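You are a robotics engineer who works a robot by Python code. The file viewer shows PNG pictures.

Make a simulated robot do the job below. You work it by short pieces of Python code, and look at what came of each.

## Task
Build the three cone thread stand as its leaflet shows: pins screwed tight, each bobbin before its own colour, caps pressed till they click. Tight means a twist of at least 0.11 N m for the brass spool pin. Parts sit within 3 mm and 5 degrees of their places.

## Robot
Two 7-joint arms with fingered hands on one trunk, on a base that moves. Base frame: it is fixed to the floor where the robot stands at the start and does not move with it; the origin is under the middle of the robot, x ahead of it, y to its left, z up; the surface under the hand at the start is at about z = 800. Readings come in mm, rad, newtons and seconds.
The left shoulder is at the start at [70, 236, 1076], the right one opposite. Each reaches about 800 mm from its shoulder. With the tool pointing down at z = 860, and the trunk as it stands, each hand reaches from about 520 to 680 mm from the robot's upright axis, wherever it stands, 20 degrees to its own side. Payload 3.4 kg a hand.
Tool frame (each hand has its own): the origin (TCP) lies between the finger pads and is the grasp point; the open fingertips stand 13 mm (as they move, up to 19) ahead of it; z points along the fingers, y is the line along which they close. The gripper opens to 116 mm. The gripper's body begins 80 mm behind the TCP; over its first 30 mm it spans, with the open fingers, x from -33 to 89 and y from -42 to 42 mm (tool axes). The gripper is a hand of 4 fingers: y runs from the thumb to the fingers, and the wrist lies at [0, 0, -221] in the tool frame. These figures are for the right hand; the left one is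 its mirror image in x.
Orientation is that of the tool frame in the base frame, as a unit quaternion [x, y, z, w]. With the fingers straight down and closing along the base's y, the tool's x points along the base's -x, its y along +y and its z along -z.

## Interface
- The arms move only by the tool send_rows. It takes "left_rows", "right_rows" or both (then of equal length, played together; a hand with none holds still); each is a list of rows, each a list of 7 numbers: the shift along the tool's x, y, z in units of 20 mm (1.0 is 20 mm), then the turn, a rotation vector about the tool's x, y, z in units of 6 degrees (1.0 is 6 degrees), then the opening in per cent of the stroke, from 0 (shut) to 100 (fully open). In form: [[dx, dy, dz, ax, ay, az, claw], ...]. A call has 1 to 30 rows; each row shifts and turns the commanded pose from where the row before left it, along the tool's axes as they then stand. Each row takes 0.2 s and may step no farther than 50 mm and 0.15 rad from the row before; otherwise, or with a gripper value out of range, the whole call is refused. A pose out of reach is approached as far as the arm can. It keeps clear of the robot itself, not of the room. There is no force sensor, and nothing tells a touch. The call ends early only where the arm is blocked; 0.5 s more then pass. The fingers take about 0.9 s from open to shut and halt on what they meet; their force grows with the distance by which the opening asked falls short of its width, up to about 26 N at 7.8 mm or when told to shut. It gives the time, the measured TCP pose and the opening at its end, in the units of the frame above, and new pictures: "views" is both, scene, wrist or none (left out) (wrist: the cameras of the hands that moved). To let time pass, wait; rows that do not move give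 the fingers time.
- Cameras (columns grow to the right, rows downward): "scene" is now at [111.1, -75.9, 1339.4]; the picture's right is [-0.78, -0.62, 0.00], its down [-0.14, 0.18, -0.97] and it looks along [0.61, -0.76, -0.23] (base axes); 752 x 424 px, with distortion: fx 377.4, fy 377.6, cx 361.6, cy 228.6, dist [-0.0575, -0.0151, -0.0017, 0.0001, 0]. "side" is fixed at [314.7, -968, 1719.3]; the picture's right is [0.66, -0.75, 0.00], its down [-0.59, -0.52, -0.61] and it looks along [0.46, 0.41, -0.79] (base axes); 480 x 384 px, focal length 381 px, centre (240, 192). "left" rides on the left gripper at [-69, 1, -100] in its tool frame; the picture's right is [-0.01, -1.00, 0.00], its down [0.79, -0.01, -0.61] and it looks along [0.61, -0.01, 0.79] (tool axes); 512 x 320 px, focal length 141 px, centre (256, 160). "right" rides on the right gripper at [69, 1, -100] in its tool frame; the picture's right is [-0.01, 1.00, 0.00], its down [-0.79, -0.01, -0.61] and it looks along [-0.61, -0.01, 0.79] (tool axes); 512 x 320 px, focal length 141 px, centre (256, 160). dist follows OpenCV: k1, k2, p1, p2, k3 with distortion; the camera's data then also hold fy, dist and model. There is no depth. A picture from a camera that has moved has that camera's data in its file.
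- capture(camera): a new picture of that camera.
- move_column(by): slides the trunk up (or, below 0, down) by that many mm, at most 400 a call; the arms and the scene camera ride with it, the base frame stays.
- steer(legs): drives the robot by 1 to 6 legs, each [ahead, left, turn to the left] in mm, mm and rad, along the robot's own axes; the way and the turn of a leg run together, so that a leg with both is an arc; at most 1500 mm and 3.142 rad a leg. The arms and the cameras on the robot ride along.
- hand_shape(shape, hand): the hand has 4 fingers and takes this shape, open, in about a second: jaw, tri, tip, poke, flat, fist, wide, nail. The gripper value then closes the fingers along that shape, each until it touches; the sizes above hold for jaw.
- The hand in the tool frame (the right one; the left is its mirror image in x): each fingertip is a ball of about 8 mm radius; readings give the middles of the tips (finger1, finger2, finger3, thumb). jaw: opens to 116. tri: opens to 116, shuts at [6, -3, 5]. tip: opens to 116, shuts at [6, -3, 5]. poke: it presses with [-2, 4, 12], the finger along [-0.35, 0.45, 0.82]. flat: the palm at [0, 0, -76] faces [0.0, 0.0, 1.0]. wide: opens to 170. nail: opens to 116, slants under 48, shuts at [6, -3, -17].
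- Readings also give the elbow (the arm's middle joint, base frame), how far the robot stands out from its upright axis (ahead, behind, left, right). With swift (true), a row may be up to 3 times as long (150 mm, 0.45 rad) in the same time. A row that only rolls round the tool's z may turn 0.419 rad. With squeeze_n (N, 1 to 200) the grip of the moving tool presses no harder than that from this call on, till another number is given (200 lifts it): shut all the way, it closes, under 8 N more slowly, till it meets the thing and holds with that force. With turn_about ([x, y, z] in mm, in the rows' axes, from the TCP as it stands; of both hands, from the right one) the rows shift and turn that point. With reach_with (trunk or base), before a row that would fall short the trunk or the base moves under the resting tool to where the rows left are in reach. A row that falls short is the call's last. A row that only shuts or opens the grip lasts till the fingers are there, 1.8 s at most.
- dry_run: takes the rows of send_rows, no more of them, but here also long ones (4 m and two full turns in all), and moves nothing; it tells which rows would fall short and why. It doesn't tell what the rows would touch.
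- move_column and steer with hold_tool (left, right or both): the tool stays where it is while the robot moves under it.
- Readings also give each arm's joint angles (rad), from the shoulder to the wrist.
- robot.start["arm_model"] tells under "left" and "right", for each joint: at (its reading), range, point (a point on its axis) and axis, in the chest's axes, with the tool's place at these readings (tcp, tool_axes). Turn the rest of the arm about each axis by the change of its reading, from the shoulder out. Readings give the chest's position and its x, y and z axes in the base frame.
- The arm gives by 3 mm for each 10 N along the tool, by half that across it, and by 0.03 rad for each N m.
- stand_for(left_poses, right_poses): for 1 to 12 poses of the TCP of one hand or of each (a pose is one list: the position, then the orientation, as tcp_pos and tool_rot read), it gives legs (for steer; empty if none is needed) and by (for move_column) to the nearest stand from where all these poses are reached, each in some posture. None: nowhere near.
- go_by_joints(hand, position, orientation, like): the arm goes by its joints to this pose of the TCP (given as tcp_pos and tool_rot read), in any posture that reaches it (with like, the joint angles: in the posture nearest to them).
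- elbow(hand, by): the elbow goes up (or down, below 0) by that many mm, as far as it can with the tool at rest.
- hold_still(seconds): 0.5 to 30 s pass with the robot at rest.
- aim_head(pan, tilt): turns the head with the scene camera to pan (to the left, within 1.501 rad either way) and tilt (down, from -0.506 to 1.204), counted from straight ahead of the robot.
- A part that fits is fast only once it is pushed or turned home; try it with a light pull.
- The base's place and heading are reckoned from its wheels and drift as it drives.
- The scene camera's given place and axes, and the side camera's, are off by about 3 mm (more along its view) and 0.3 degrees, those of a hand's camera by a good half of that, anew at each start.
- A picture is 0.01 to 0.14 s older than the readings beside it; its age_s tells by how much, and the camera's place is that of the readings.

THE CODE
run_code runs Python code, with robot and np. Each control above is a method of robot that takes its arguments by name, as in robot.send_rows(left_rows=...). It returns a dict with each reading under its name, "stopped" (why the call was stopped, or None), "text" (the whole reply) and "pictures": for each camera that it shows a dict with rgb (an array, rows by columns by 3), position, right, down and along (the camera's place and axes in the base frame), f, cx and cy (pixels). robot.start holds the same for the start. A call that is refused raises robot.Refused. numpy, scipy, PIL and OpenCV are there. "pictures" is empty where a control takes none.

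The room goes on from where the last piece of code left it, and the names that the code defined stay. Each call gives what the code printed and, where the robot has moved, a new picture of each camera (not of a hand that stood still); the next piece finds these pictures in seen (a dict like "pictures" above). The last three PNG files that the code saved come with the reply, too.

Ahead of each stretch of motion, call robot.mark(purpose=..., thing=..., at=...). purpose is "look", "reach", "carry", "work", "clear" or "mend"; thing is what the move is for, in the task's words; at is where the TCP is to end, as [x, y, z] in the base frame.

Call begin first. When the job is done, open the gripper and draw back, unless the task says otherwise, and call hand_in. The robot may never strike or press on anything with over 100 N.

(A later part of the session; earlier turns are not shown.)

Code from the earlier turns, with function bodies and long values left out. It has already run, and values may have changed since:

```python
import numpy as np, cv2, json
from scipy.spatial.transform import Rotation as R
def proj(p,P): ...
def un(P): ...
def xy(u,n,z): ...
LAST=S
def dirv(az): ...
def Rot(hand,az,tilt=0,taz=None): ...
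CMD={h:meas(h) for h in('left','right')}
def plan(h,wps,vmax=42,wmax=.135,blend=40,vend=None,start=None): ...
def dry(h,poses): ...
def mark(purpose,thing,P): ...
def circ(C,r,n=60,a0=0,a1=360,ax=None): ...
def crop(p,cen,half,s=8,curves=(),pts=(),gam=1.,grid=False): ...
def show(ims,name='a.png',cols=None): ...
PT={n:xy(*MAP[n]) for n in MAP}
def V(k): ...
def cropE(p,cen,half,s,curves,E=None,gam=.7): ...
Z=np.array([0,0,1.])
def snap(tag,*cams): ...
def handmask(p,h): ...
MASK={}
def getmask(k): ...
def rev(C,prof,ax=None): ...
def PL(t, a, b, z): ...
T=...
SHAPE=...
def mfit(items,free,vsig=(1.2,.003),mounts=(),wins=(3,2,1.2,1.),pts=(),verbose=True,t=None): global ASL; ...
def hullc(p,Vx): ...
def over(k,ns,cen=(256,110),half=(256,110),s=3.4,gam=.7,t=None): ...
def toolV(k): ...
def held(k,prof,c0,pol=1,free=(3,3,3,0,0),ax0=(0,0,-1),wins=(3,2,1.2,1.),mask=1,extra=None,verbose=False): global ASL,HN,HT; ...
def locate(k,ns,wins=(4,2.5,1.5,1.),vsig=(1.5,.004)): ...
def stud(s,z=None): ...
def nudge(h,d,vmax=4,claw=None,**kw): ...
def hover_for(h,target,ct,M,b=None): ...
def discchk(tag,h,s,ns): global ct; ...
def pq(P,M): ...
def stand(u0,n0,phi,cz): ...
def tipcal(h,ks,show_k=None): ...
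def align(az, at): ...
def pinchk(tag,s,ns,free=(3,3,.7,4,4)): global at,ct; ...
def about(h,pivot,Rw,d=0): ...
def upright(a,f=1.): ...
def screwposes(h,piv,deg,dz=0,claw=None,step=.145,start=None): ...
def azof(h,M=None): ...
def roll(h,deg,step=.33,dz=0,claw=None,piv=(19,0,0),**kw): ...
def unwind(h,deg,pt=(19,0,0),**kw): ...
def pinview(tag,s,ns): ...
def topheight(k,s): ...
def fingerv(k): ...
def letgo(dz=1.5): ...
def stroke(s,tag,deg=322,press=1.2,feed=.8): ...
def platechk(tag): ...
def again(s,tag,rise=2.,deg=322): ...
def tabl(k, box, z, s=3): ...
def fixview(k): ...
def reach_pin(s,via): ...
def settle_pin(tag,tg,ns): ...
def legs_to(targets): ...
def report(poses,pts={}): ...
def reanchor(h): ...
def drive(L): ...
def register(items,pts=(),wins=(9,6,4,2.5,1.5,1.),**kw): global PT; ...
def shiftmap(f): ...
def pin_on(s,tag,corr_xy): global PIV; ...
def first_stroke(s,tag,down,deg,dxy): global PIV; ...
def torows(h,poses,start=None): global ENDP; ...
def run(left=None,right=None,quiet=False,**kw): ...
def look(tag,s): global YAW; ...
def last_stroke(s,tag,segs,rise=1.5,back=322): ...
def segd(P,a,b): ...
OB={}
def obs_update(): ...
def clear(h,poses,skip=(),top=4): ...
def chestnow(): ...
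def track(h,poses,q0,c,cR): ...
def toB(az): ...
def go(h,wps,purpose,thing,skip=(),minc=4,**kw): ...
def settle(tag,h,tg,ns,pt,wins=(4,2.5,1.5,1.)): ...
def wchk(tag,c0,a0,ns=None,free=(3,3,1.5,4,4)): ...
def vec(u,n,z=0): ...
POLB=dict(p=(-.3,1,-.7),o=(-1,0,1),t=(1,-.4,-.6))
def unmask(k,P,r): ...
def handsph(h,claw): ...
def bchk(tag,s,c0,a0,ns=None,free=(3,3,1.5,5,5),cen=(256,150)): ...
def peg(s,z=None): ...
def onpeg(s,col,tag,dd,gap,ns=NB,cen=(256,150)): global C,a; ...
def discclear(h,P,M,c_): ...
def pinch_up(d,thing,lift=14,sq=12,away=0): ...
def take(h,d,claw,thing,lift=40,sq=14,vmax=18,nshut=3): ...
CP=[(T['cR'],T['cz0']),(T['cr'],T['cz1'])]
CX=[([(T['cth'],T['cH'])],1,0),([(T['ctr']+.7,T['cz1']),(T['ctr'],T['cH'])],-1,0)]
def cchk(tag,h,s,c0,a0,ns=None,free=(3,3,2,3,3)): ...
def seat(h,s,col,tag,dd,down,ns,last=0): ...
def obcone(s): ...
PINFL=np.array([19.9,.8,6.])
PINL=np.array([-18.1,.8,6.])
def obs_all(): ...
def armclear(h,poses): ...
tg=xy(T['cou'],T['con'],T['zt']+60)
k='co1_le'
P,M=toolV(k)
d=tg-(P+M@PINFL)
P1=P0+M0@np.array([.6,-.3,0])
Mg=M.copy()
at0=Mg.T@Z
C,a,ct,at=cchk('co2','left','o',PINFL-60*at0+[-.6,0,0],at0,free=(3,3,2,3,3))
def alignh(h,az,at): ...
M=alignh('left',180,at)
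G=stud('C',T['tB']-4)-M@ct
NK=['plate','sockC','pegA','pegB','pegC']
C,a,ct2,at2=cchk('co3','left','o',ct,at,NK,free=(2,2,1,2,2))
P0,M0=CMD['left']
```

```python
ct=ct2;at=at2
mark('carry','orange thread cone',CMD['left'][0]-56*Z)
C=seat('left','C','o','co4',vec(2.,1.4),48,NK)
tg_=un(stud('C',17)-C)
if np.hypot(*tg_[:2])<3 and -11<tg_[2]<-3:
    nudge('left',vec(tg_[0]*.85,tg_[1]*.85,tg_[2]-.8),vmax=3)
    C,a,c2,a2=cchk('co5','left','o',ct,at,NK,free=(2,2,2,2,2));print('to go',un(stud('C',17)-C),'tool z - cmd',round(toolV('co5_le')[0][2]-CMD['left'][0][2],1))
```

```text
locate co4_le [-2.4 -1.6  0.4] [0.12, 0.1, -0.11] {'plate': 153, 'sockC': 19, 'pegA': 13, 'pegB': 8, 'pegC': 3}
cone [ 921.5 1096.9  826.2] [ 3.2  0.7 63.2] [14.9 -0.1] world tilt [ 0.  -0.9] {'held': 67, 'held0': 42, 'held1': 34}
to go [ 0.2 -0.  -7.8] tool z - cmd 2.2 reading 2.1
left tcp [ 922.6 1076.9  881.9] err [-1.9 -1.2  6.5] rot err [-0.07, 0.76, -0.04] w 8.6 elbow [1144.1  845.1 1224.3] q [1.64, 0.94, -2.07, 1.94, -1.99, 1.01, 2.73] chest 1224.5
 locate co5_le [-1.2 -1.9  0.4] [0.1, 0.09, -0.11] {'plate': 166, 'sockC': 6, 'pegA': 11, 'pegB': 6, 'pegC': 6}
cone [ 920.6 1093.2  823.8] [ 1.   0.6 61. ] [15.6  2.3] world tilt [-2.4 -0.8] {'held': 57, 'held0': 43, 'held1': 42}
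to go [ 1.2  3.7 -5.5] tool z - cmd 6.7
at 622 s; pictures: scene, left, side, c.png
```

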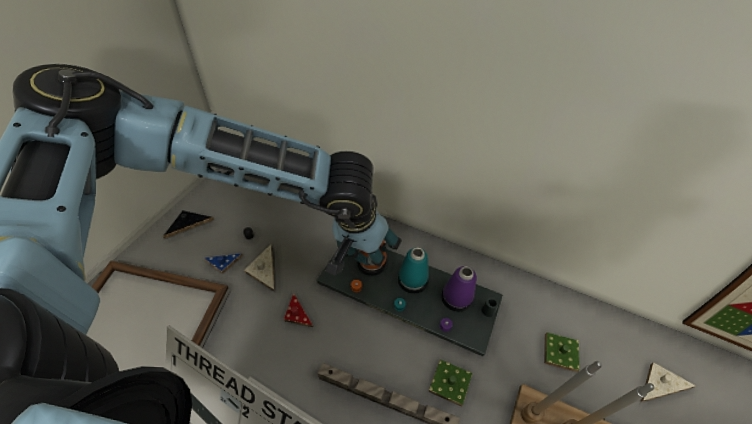

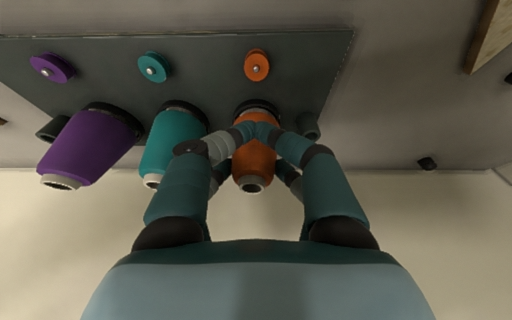

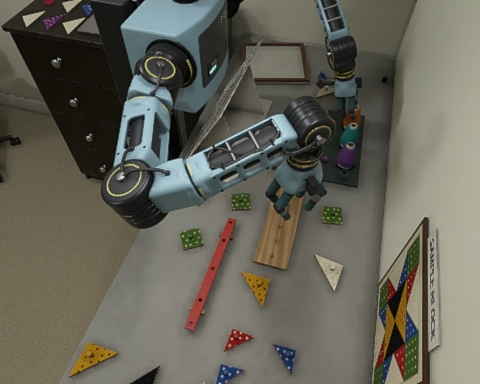

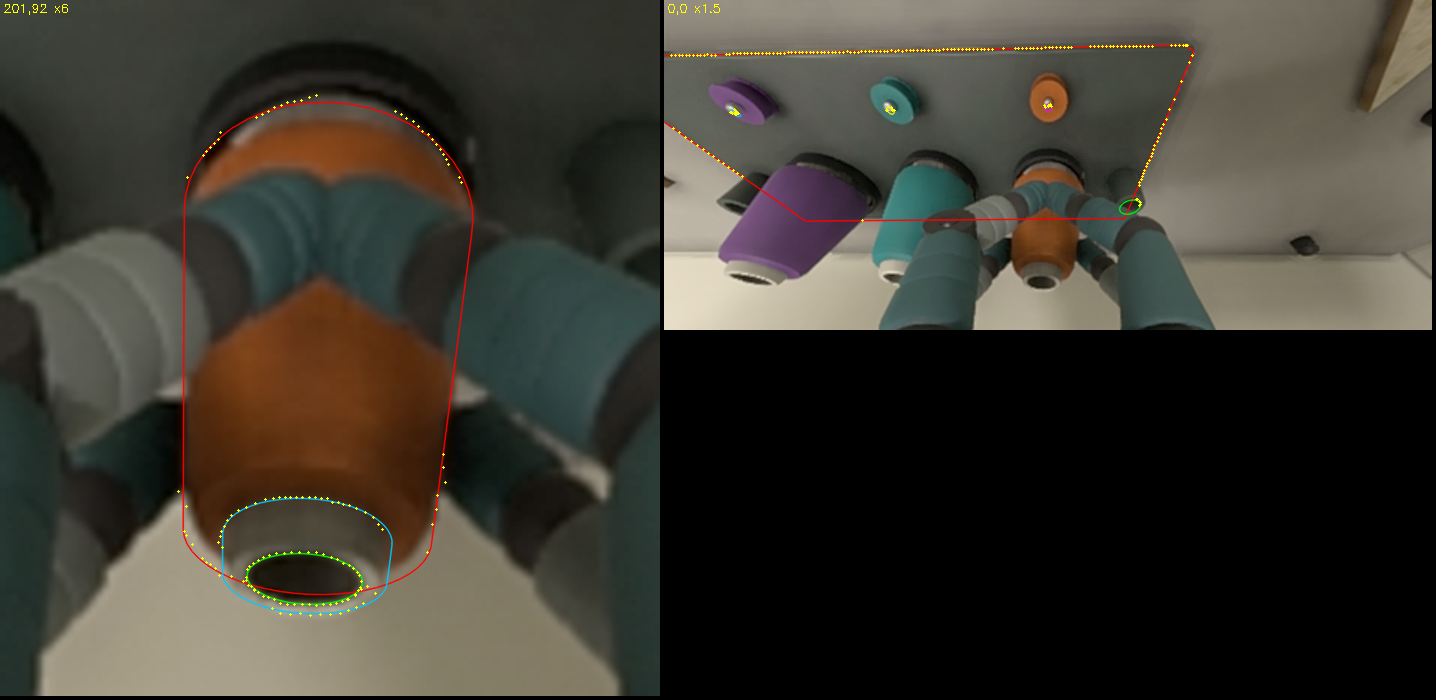

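```python
for i,s in enumerate('ABC'):
    T['kz'+s]=17.;T['ku'+s]=0.;T['kn'+s]=0.;T['ka'+s]=0.;T['kb'+s]=0.
    axf=lambda t,s=s:(Z+vec(t['ka'+s],t['kb'+s])/57.3)/np.linalg.norm(Z+vec(t['ka'+s],t['kb'+s])/57.3)
    cf=lambda t,i=i,s=s:PL(t,(i-1)*t['sp']+t['ku'+s],t['kn'+s],t['kz'+s])
    SHAPE['K'+s]=(lambda t,cf=cf,axf=axf:rev(cf(t),[(t['cR'],t['cz0']),(t['cr'],t['cz1'])],axf(t)),POLB['pto'[i]])
    SHAPE['Kh'+s]=(lambda t,cf=cf,axf=axf:rev(cf(t),[(t['cth'],t['cH'])],axf(t)),1)
    SHAPE['Kt'+s]=(lambda t,cf=cf,axf=axf:rev(cf(t),[(t['ctr']+.7,t['cz1']),(t['ctr'],t['cH'])],axf(t)),None)
for s in 'AB': unmask('co3_le',stud(s,70),22);unmask('f1_sc',stud(s,70),22)
KK=[a_+s for s in 'AB' for a_ in('K','Kh','Kt')]
mfit({'co3_le':NK+KK,'f1_sc':['plate']+KK},{f'k{a_}{s}':v for s in 'AB' for a_,v in(('z',4),('u',1.5),('n',1.5),('a',2),('b',2))},vsig=(1.5,.003),wins=(3,2,1.2,1))
i1=over('co3_le',KK,(150,110),(80,55),5)
ims=[i1]
for k in('co3_le','co4_le','co5_le'):
    p=V(k);ims.append(cropE(p,(256,112),(32,26),10,[circ(stud('C',22.1),28.6),circ(stud('C',22.1),25.5)],None,.55))
show(ims,'c.png',cols=2)
```

```text
med 0.205 n 967 kzA=19.20±0.25 kuA=-0.32±0.27 knA=-0.93±0.26 kaA=0.10±0.21 kbA=-0.99±0.22 kzB=19.64±0.39 kuB=-0.23±0.21 knB=-0.98±0.25 kaB=0.14±0.19 kbB=-0.61±0.22
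  verr co3_le [-1.4 -0.9  0.3] [-0.02, 0.01, -0.06]
  verr f1_sc [-0.1  0.7 -1.7] [-0.13, -0.02, -0.07]
at 622 s; pictures: c.png
```

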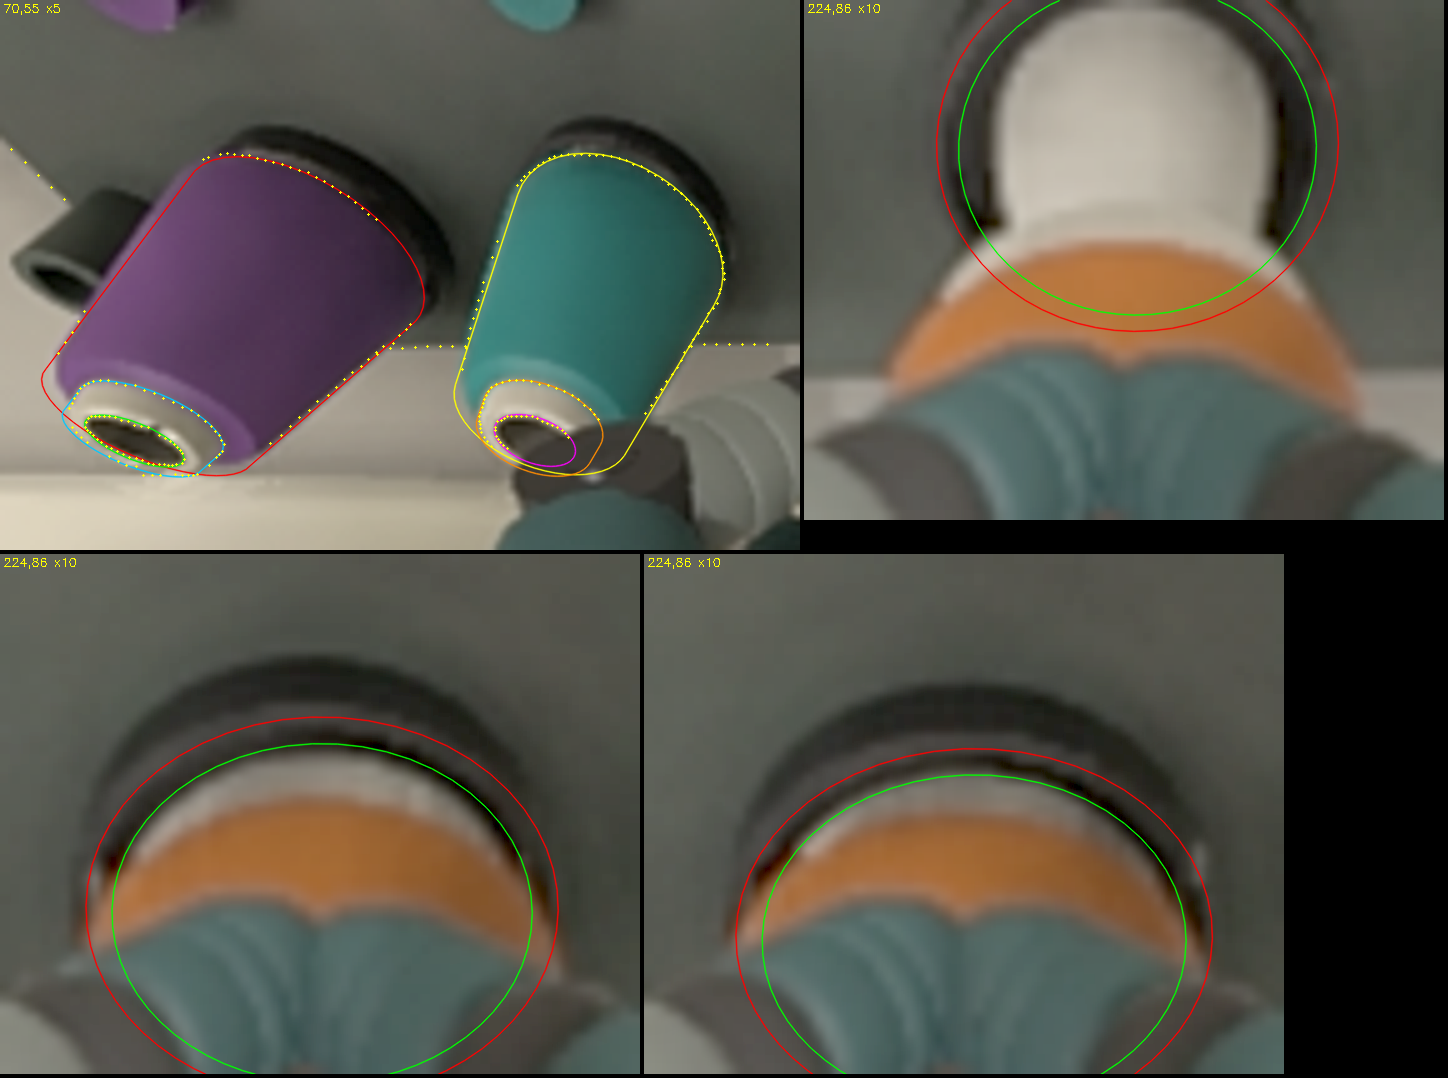

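```python
mark('mend','orange thread cone',CMD['left'][0]+9*Z)
nudge('left',vec(0,0,9),vmax=4)
snap('co6','left');k='co6_le';locate(k,NK);P,M=toolV(k);p=V(k)
T.update(cbR=24.,dr=25.8)
m=getmask(k).copy();c_=proj(p,P+M@(ct+at*T['cz1'])).ravel();cv2.ellipse(m,(int(c_[0]),int(c_[1])-3),(25,21),0,0,360,0,-1);MASK[k]=m
C,a,c2,a2=held(k,CP,ct,pol=POLB['o'],free=(2,2,2,3,3),ax0=at,wins=(4,2.5,1.2,1.),mask=1,extra=CX)
print('cone',un(C),c2,np.degrees(a2[:2]),'world tilt',np.degrees([a@dirv(90),a@dirv(0)]).round(1),'to go',un(stud('C',17)-C))
i1=cropE(p,(256,150),(55,58),6,[hullc(p,SHAPE[n][0](HT)) for n in HN],np.vstack([e for _,_,e in ASL]),.8)
i2=cropE(p,(256,112),(32,26),12,[circ(stud('C',22.1),28.6),circ(stud('C',22.1),25.5),circ(C,24.),circ(stud('C',12.4),28.6)],None,.55)
p2=V('w2c_ri');i3=cropE(p2,proj(p2,stud('C',20)).ravel(),(32,30),10,[circ(stud('C',22.1),28.6),circ(stud('C',22.1),25.5),circ(stud('C',12.4),28.6)],None,.5)
p2=V('b6r_ri');i4=cropE(p2,proj(p2,stud('C',20)).ravel(),(32,30),10,[circ(stud('C',22.1),28.6),circ(stud('C',22.1),25.5),circ(stud('C',12.4),28.6)],None,.5)
show([i1,i2],'c.png');print(T['pu'])
```

```text
left tcp [ 924.2 1078.   884.6] err [-0.3 -0.   0.3] rot err [-0.11, 0.25, -0.11] w 8.6 elbow [1143.9  844.7 1223.9] q [1.64, 0.95, -2.06, 1.94, -1.98, 1.02, 2.72] chest 1225.1
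 locate co6_le [-2.3 -1.6  0.3] [0.11, -0.0, -0.13] {'plate': 157, 'sockC': 16, 'pegA': 10, 'pegB': 7, 'pegC': 5}
cone [ 921.7 1097.3  825.4] [ 4.1  0.5 63.3] [14.3  1.7] world tilt [-1.8 -1.5] to go [ 0.  -0.4 -7. ]
834.0115041860166
at 624 s; pictures: scene, side, c.png
```

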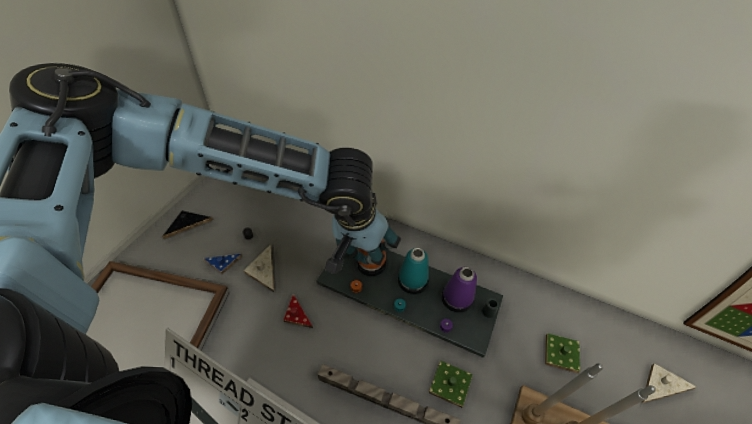

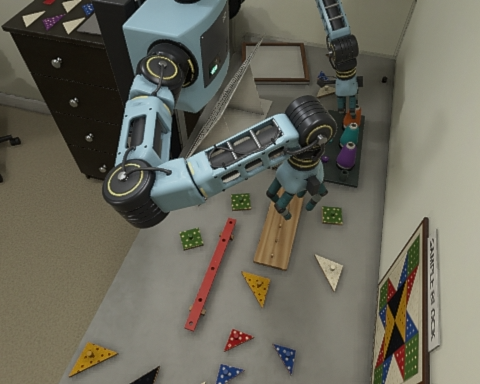

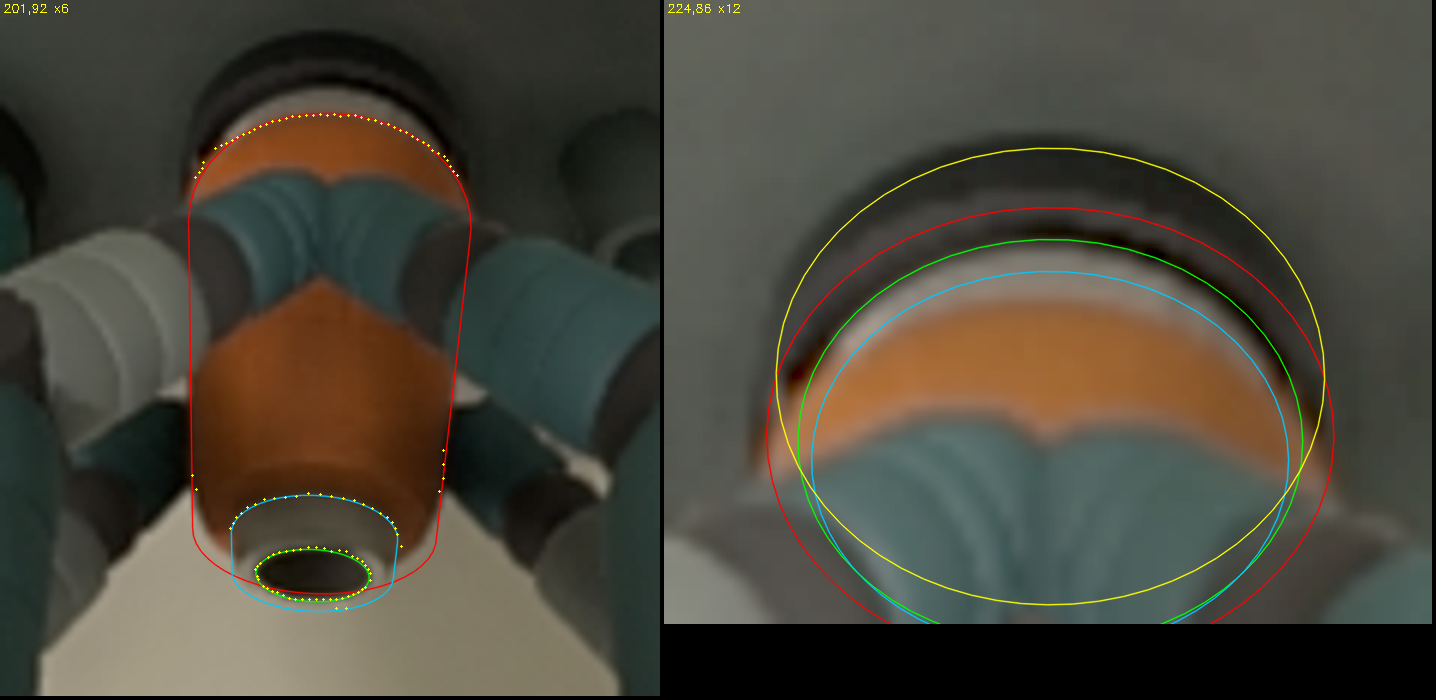

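```python
T.update(dr=26.5,dCu=0.,dCn=0.,dAu=0.,dAn=0.)
ims=[]
for kk in('b6r_ri','b7r_ri','w2c_ri'):
    p2=V(kk);ims.append(cropE(p2,proj(p2,stud('C',20)).ravel(),(38,34),6,[circ(stud('C',22.1),30),circ(stud('C',22.1),26.7)],None,.5))
p2=V('co1_le');c0=xy(T['cou'],T['con'],T['zt']);ims.append(cropE(p2,(256,115),(38,20),6,[circ(c0,25.8),circ(c0,24)],None,.6))
p2=V('b7r_ri');c0=xy(T['ctu']-2.1,T['ctn'],T['zt'])
# old views are in the previous stand's frame
pu_=T['pu'];T['pu']=831.87;ims=[]
for kk in('b6r_ri','b7r_ri','w2c_ri'):
    p2=V(kk);ims.append(cropE(p2,proj(p2,stud('C',20)).ravel(),(38,34),6,[circ(stud('C',22.1),30),circ(stud('C',22.1),26.7),circ(stud('C',12.4),30)],None,.5))
T['pu']=pu_
p2=V('co1_le');c0=xy(T['cou'],T['con'],T['zt']);ims.append(cropE(p2,(256,115),(38,34),6,[circ(c0,25.8),circ(c0,24)],None,.6))
p2=V('b7r_ri');c0=xy(960.04,857.11,T['zt']);ims.append(cropE(p2,proj(p2,c0).ravel(),(38,34),6,[circ(c0,25.8),circ(c0,24)],None,.6))
p2=V('co3_le');ims.append(cropE(p2,(256,98),(38,34),6,[circ(stud('C',22.1),30),circ(stud('C',22.1),26.7),circ(stud('C',12.4),30),circ(stud('C',17),19.7)],None,.5))
show(ims,'c.png',cols=3)
```

```text
at 624 s; pictures: c.png
```

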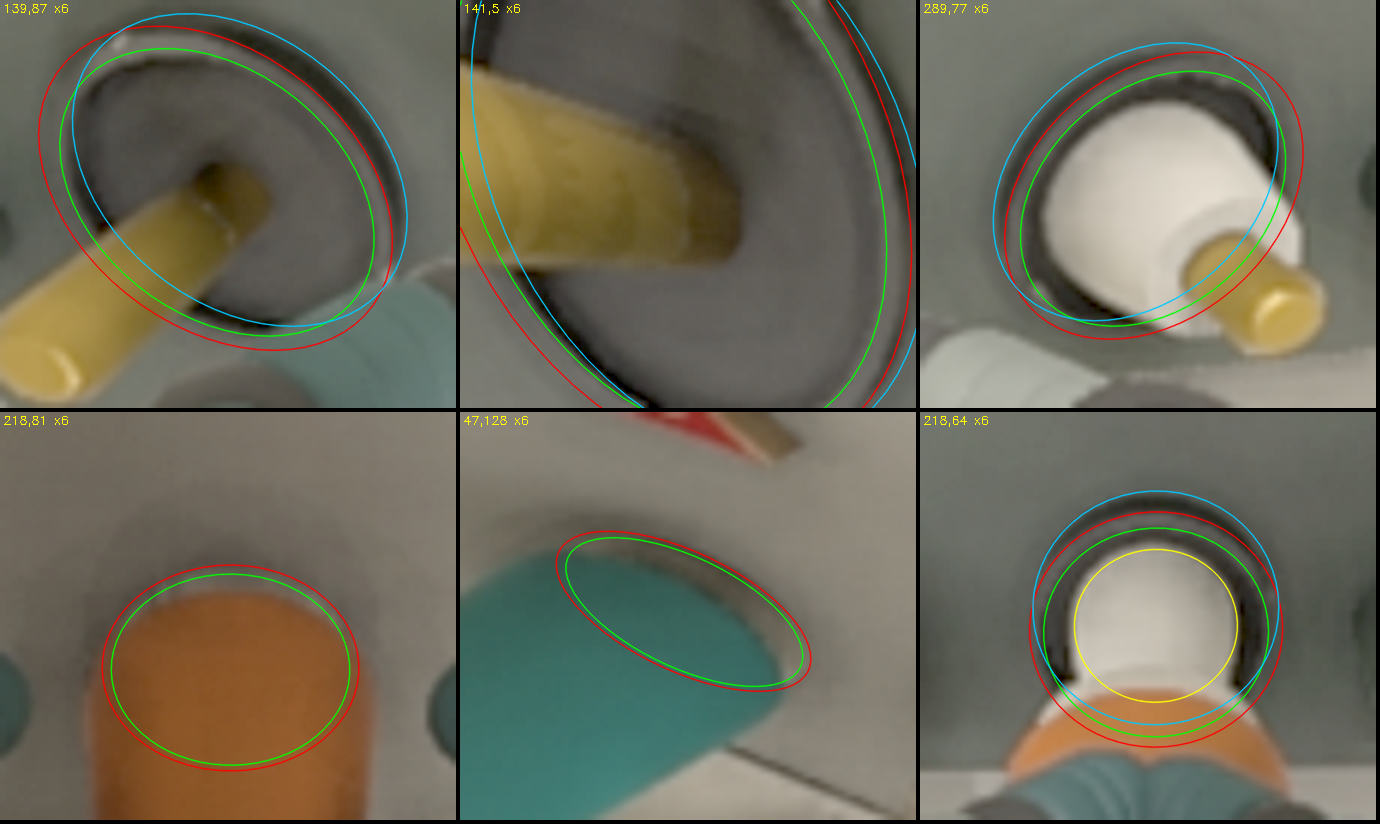

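```python
P0,M0=CMD['left'];pv=P0+M0@c2;P1,M1=about('left',pv,upright(a,.8),vec(-1.3,-.8,0))
mark('mend','orange thread cone',P1-7*Z)
run(left=plan('left',[(P1,M1,0),(P1-6.5*Z,None,0)],vmax=2.2,wmax=.02,blend=.3))
snap('co7','left');k='co7_le';locate(k,NK);P,M=toolV(k);p=V(k)
m=getmask(k).copy();c_=proj(p,P+M@(c2+a2*T['cz1'])).ravel();cv2.ellipse(m,(int(c_[0]),int(c_[1])-3),(25,21),0,0,360,0,-1);MASK[k]=m
C,a,c3,a3=held(k,CP,c2,pol=POLB['o'],free=(2,2,2,3,3),ax0=a2,wins=(4,2.5,1.2,1.),mask=1,extra=CX)
print('cone',un(C),c3,np.degrees(a3[:2]),'world tilt',np.degrees([a@dirv(90),a@dirv(0)]).round(1),'to go',un(stud('C',17)-C),'tool z - cmd',P[2]-CMD['left'][0][2])
i1=cropE(p,(256,150),(55,58),6,[hullc(p,SHAPE[n][0](HT)) for n in HN],np.vstack([e for _,_,e in ASL]),.8)
show([i1,crop(p,(256,112),(32,26),12,gam=.55)],'c.png')
```

```text
left tcp [ 924.4 1077.4  878.6] err [-0.4 -1.   0.5] rot err [0.27, 0.22, -0.11] w 8.5 elbow [1141.9  846.9 1220.9] q [1.63, 0.95, -2.05, 1.92, -1.94, 1.0, 2.69] chest 1225.4
 locate co7_le [-1.1 -0.6  1.3] [-0.05, 0.14, -0.09] {'plate': 168, 'sockC': 6, 'pegA': 12, 'pegB': 7, 'pegC': 5}
cone [ 920.8 1096.8  820. ] [ 3.9  0.9 63.1] [14.7  1.2] world tilt [-0.  -0.1] to go [ 0.9  0.1 -1.6] tool z - cmd 1.736273967371062
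at 627 s; pictures: scene, left, side, c.png
```

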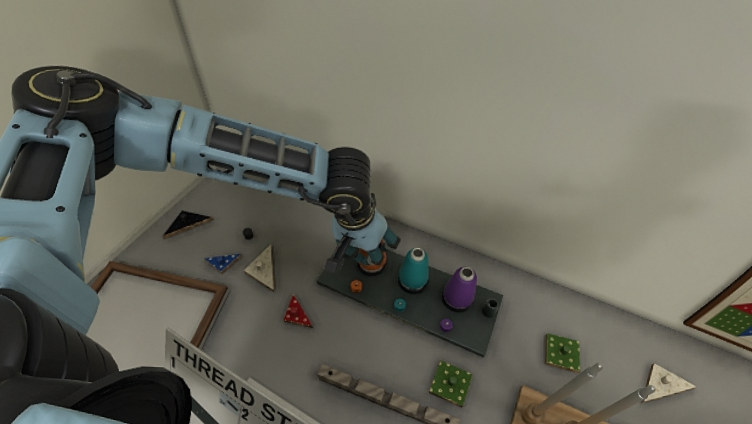

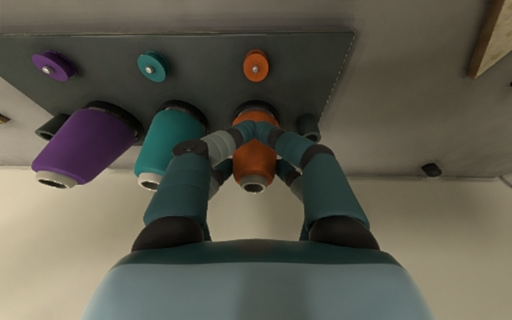

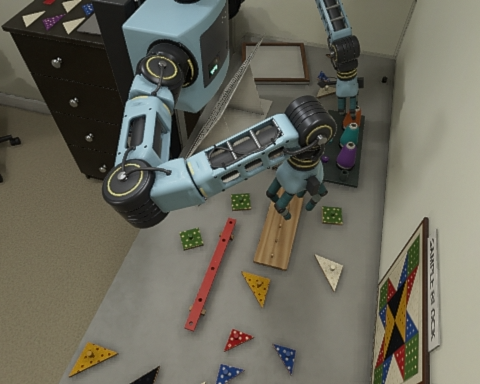

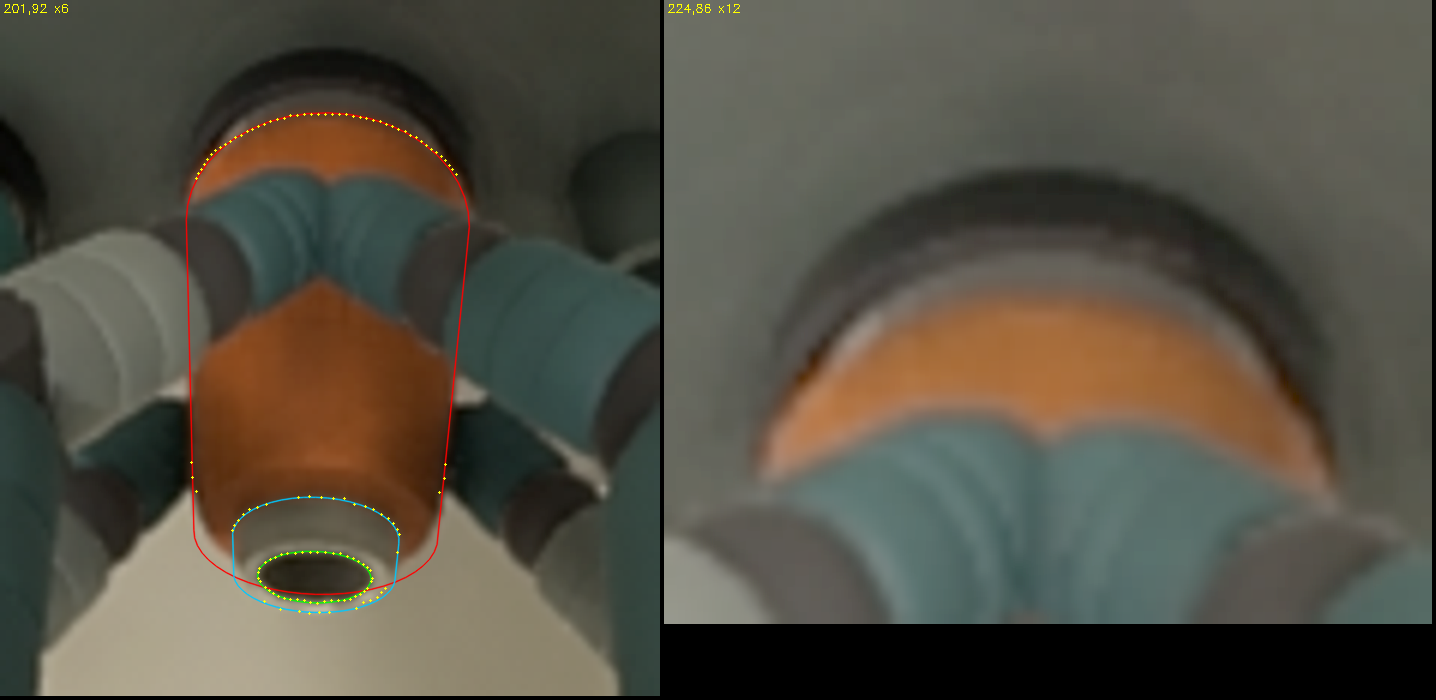

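```python
snap('g0','scene')
ims=[]
for k,P_,hf,sc_ in[('f0_sc',PT['rod1']+vec(-29,0,-25),(45,45),8),('f0_sc',xy(548,956,835),(45,45),8),('g0_sc',PT['rod1']+vec(-29,0,-25),(45,40),8),('cp3_ri',xy(546,956,830),(45,40),8)]:
    p=V(k);ims.append(crop(p,proj(p,P_).ravel(),hf,sc_,gam=.8))
show(ims,'c.png',cols=2);print(un(PT['rod1']),un(PT['rod2']))
```

```text
[ 577.3  956.1 1030.9] [ 518.7  956.3 1030.8]
at 629 s; pictures: c.png
```

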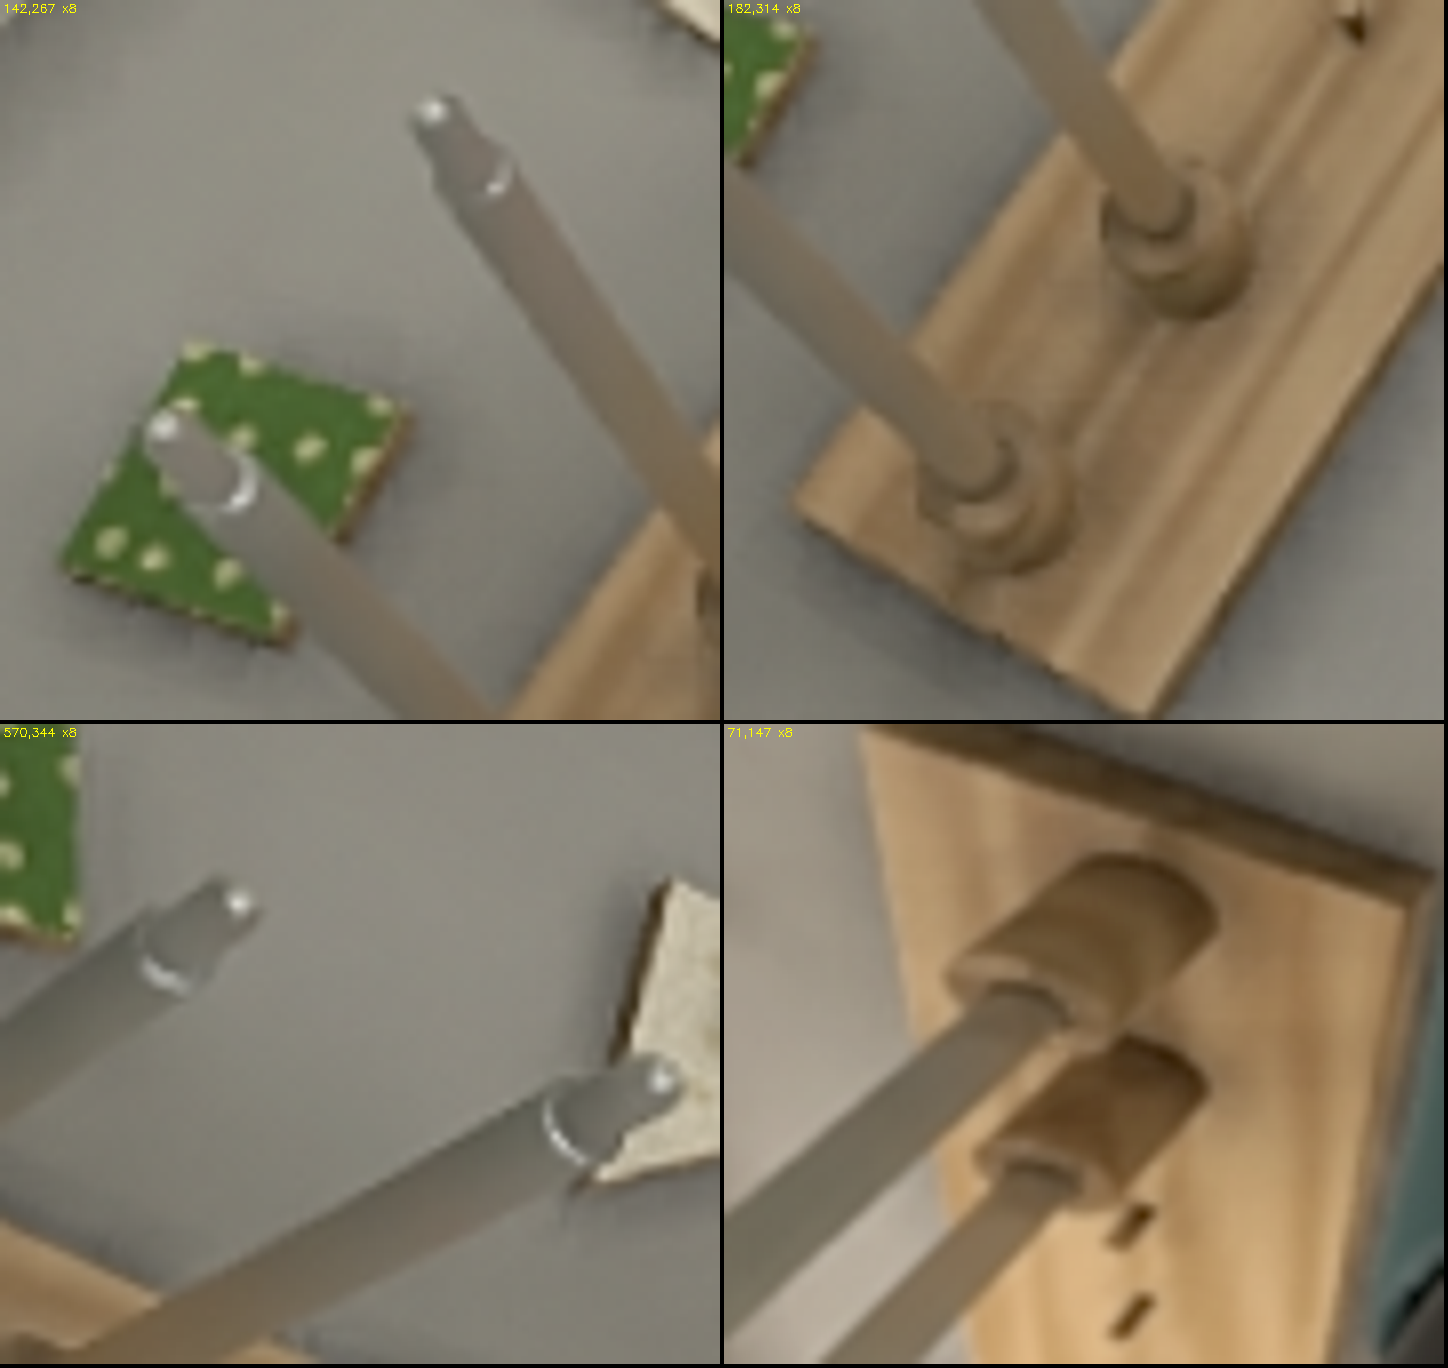

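```python
T.update(rR=6.,rr=4.,rzs=1011.,rzt=1031.,rz0=843.)
for s in '12':
    T[f'r{s}u'],T[f'r{s}n']=un(PT['rod'+s])[:2];T[f'r{s}a']=0.;T[f'r{s}b']=0.
    rc=lambda t,z,s=s:xy(t[f'r{s}u']+t[f'r{s}a']*(z-1000)/57.3,t[f'r{s}n']+t[f'r{s}b']*(z-1000)/57.3,z)
    SHAPE['rod'+s]=(lambda t,rc=rc:np.vstack([rev(rc(t,z),[(t['rR'],0)]) for z in(t['rz0']+3,t['rzs'])]),None)
    SHAPE['ten'+s]=(lambda t,rc=rc:np.vstack([rev(rc(t,z),[(r_,0)]) for z,r_ in((t['rzs']+2,t['rr']),(t['rzt']-1,t['rr']),(t['rzt'],t['rr']-1))]),None)
RS=['rod1','rod2','ten1','ten2']
mfit({'f0_sc':RS,'g0_sc':RS+['plate'],'f0_le':['plate','rod1']},dict(r1u=2,r1n=2,r2u=2,r2n=2,r1a=.5,r1b=.5,r2a=.5,r2b=.5,rR=.5,rr=.5,rzs=4,rzt=1.5),vsig=(1.2,.002),wins=(3,2,1.2,1))
ims=[over(k,RS,proj(V(k),PT['rod1']+vec(-29,0,-25)).ravel(),(45,40),7) for k in('f0_sc','g0_sc')];show(ims,'b.png')
P0,M0=CMD['left'];mark('clear','orange thread cone',P0+60*Z)
run(left=[(P0-1*Z,M0,0),(P0-1*Z,M0,38),(P0+1*Z,M0,46)],quiet=True);obcone('C')
M=Rot('left',162);tg=xy(T['r1u'],T['r1n'],998);G=tg-M@PINL+vec(1,1)
wp=[(P0+vec(0,-6,75),None,46),(xy(760,1010,1065),M,28),(G+vec(10,0,70),M,25),(G+52*Z,None,25)]
ps=plan('left',wp+[(G,None,24)],blend=35);clear('left',ps);armclear('left',ps);print(dry('left',ps))
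```

```text
med 0.15 n 786 r1u=577.12±0.38 r1n=956.51±0.46 r2u=519.27±0.46 r2n=956.30±0.49 r1a=-0.10±0.11 r1b=-0.06±0.18 r2a=-0.08±0.14 r2b=-0.02±0.18 rR=5.88±0.04 rr=4.18±0.08 rzs=1010.90±0.78 rzt=1029.33±0.80
  verr f0_sc [ 1.5 -0.4 -0.3] [0.07, -0.0, 0.05]
  verr g0_sc [-0.5  0.5  0.6] [-0.08, -0.03, 0.06]
  verr f0_le [-1.  -0.5 -0.3] [-0.01, 0.06, -0.08]
 clear [('coneC', (4.5, 0, [19.0, 35.0, 5.0])), ('rod1', (5.4, 14, [-19.0, 22.0, 5.0])), ('rod2', (7.8, 14, [-19.0, 41.0, -30.0])), ('coneB', (26.8, 0, [19.0, 38.0, -4.0]))]
 arm [('leaf', (109, 0, 3)), ('strut', (123, 14, 1)), ('rod1', (139, 14, 15))] max ik err 0.0 end q [1.78, -0.14, -1.77, 1.38, -1.32, 1.39, 2.75] elbow [ 869.9  924.6 1273.9]
every row is in reach
left fingertips at the last pose, as now bent (base frame): [[893.0, -629.0, 1002.0], [896.0, -667.0, 1001.0], [965.0, -659.0, 1001.0], [960.0, -621.0, 1001.0]]
at 631 s; pictures: scene, left, side, b.png
```

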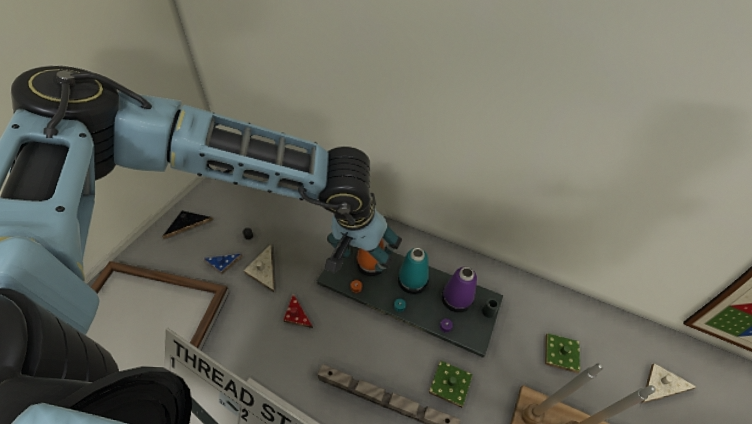

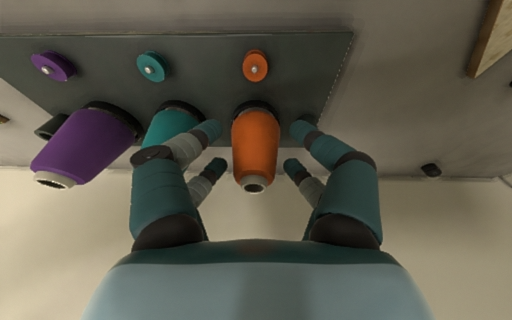

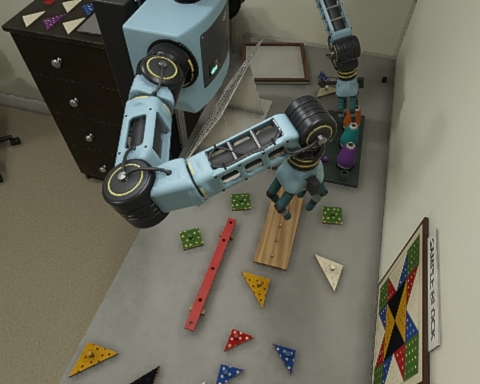

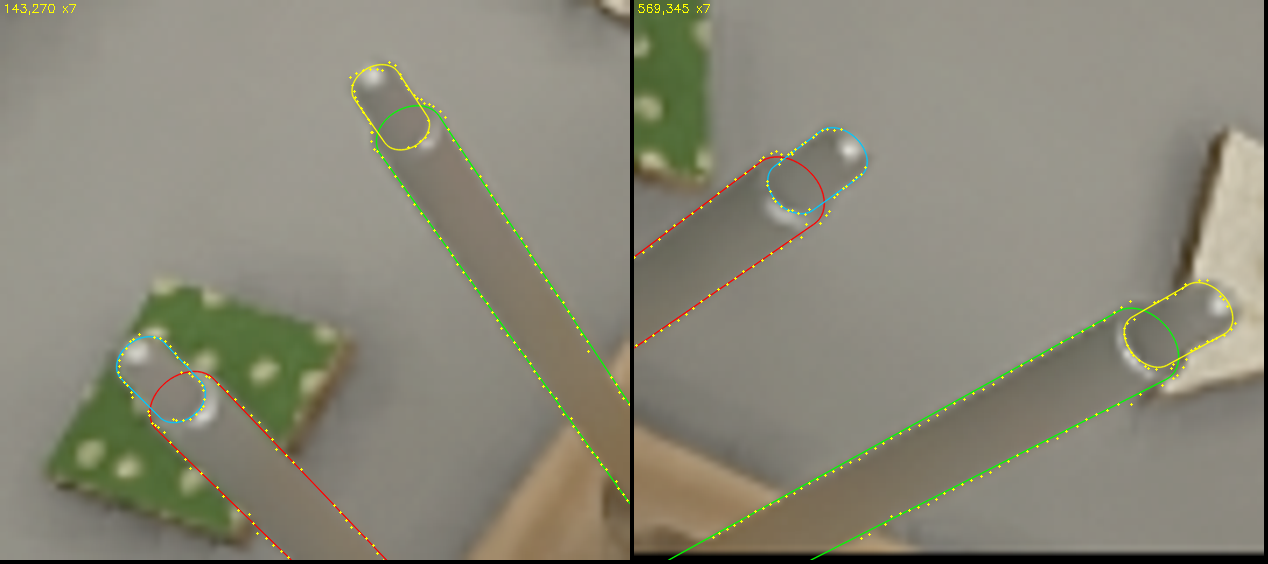

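```python
M=Rot('left',164);tg=xy(T['r1u'],T['r1n'],995);G=tg-M@PINL+vec(1,1)
wp=[(P0+vec(0,-6,75),None,46),(xy(760,1010,1065),M,28),(G+vec(10,0,73),M,25),(G+55*Z,None,25)]
go('left',wp,'reach','steel rod',blend=35,minc=3)
snap('r1a','left','scene');k='r1a_le';p=V(k);P,M=toolV(k)
m=getmask(k).copy();m[70:150,244:270]=0;MASK[k]=m
mfit({k:RS+['plate']},dict(r1u=1,r1n=1,r2u=1,r2n=1,rzs=3,rzt=1.5),vsig=(1.5,.003),wins=(4,3,2,1.2,1));P,M=toolV(k)
tg=xy(T['r1u'],T['r1n'],995);d=tg-(P+M@PINL);print(M.T@d,un(d))
show([over(k,RS+['plate'],(256,120),(200,110),s=2.2),over(k,RS,(256,112),(30,40),s=9),crop(V(k),(256,112),(30,40),9,gam=.8)],'c.png',cols=3)
```

```text
14 rows
 clear [('coneC', (4.3, 0, [19.0, 35.0, 5.0])), ('rod1', (17.8, 13, [-19.0, 22.0, 5.0])), ('coneB', (26.6, 0, [19.0, 38.0, -4.0])), ('pinC', (26.8, 0, [19.0, 35.0, 5.0]))]
 arm [('leaf', (109, 0, 3)), ('strut', (125, 13, 0)), ('coneC', (161, 0, 15))] max ik err 0.0 end q [1.86, -0.13, -1.69, 1.37, -1.26, 1.48, 2.77] elbow [ 873.   920.  1297.1]
every row is in reach
left tcp [ 572.8  974.6 1058.3] err [-1.  -0.4  2.4] rot err [-0.2, 0.09, 0.1] w 27.7 elbow [ 879.1  919.7 1300.2] q [1.86, -0.11, -1.69, 1.4, -1.26, 1.47, 2.78] chest 1224.4
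med 0.18 n 228 r1u=577.63±0.47 r1n=954.85±0.49 r2u=518.90±0.57 r2n=956.88±0.50 rzs=1010.65±1.00 rzt=1029.03±0.90
  verr r1a_le [ 0.7 -0.7 -0.7] [0.19, -0.09, -0.06]
[-1.   0.6 56.4] [ -0.3  -1.2 -56.4]
at 634 s; pictures: scene, left, side, c.png
```

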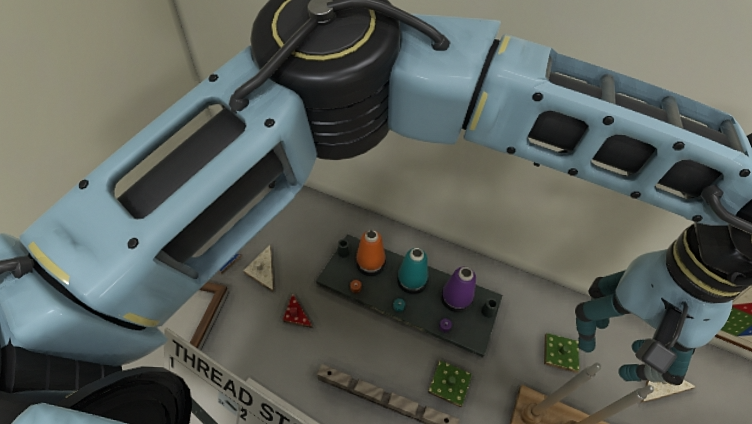

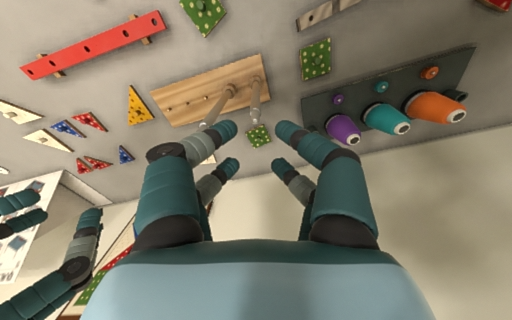

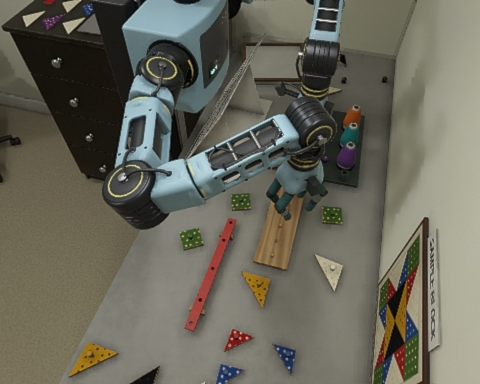

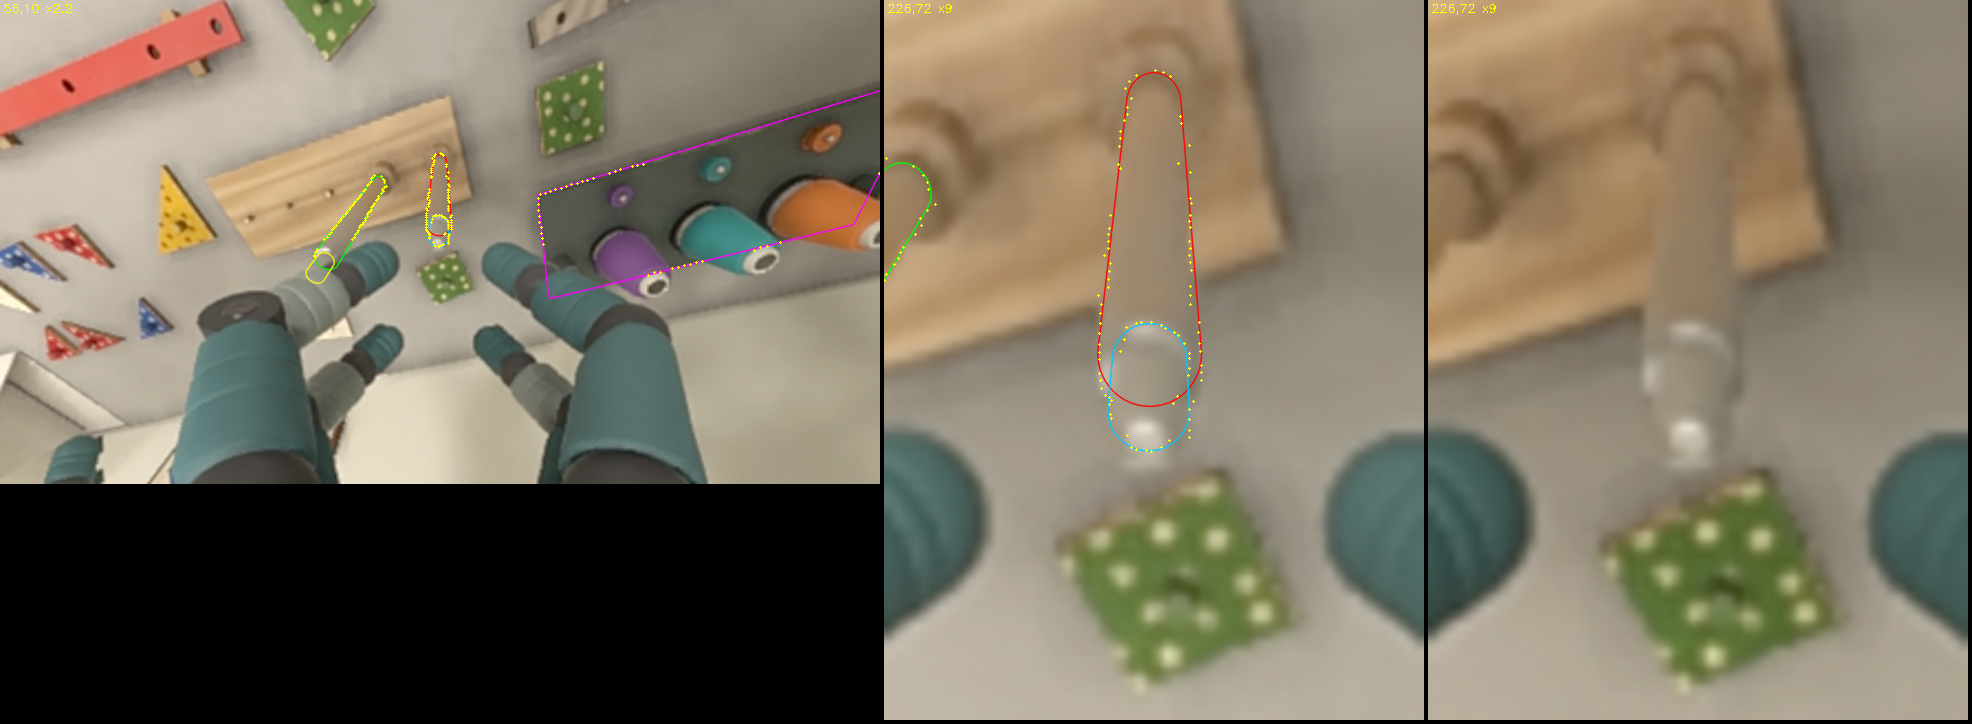

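```python
T.update(r1u=577.5,r1n=956.4,r2u=519.0,r2n=956.5,rzs=1009.5,rzt=1030.)
tg=xy(T['r1u'],T['r1n'],995);d=tg-(P+M@PINL);print(M.T@d)
G=CMD['left'][0]+d;mark('reach','steel rod',G)
run(left=plan('left',[(CMD['left'][0]+d*[1,1,.25],None,25),(G,None,24)],vmax=15,blend=8))
snap('r1b','left','scene');k='r1b_le';p=V(k)
m=getmask(k).copy();m[70:160,245:268]=0;MASK[k]=m
mfit({k:['rod1','rod2','plate']},{},vsig=(1.5,.003),wins=(3,2,1.2,1));P,M=toolV(k);d=tg-(P+M@PINL);print(M.T@d,un(d))
show([over(k,RS,(256,122),(32,48),s=9),crop(V(k),(256,122),(32,48),9,gam=.8)],'c.png',cols=3)
```

```text
[ 0.5  0.3 56.4]
left tcp [ 573.6  976.3 1002.8] err [0.3 1.  3.3] rot err [-0.24, -0.0, -0.01] w 27.3 elbow [ 873.6  925.4 1274.3] q [1.78, -0.13, -1.78, 1.41, -1.33, 1.38, 2.79] chest 1224.4
med 0.201 n 212 
  verr r1b_le [ 0.1 -1.6 -1. ] [0.06, 0.09, 0.18]
[-0.4  0.6  0.8] [-0.5 -0.6 -0.8]
at 636 s; pictures: scene, left, side, c.png
```

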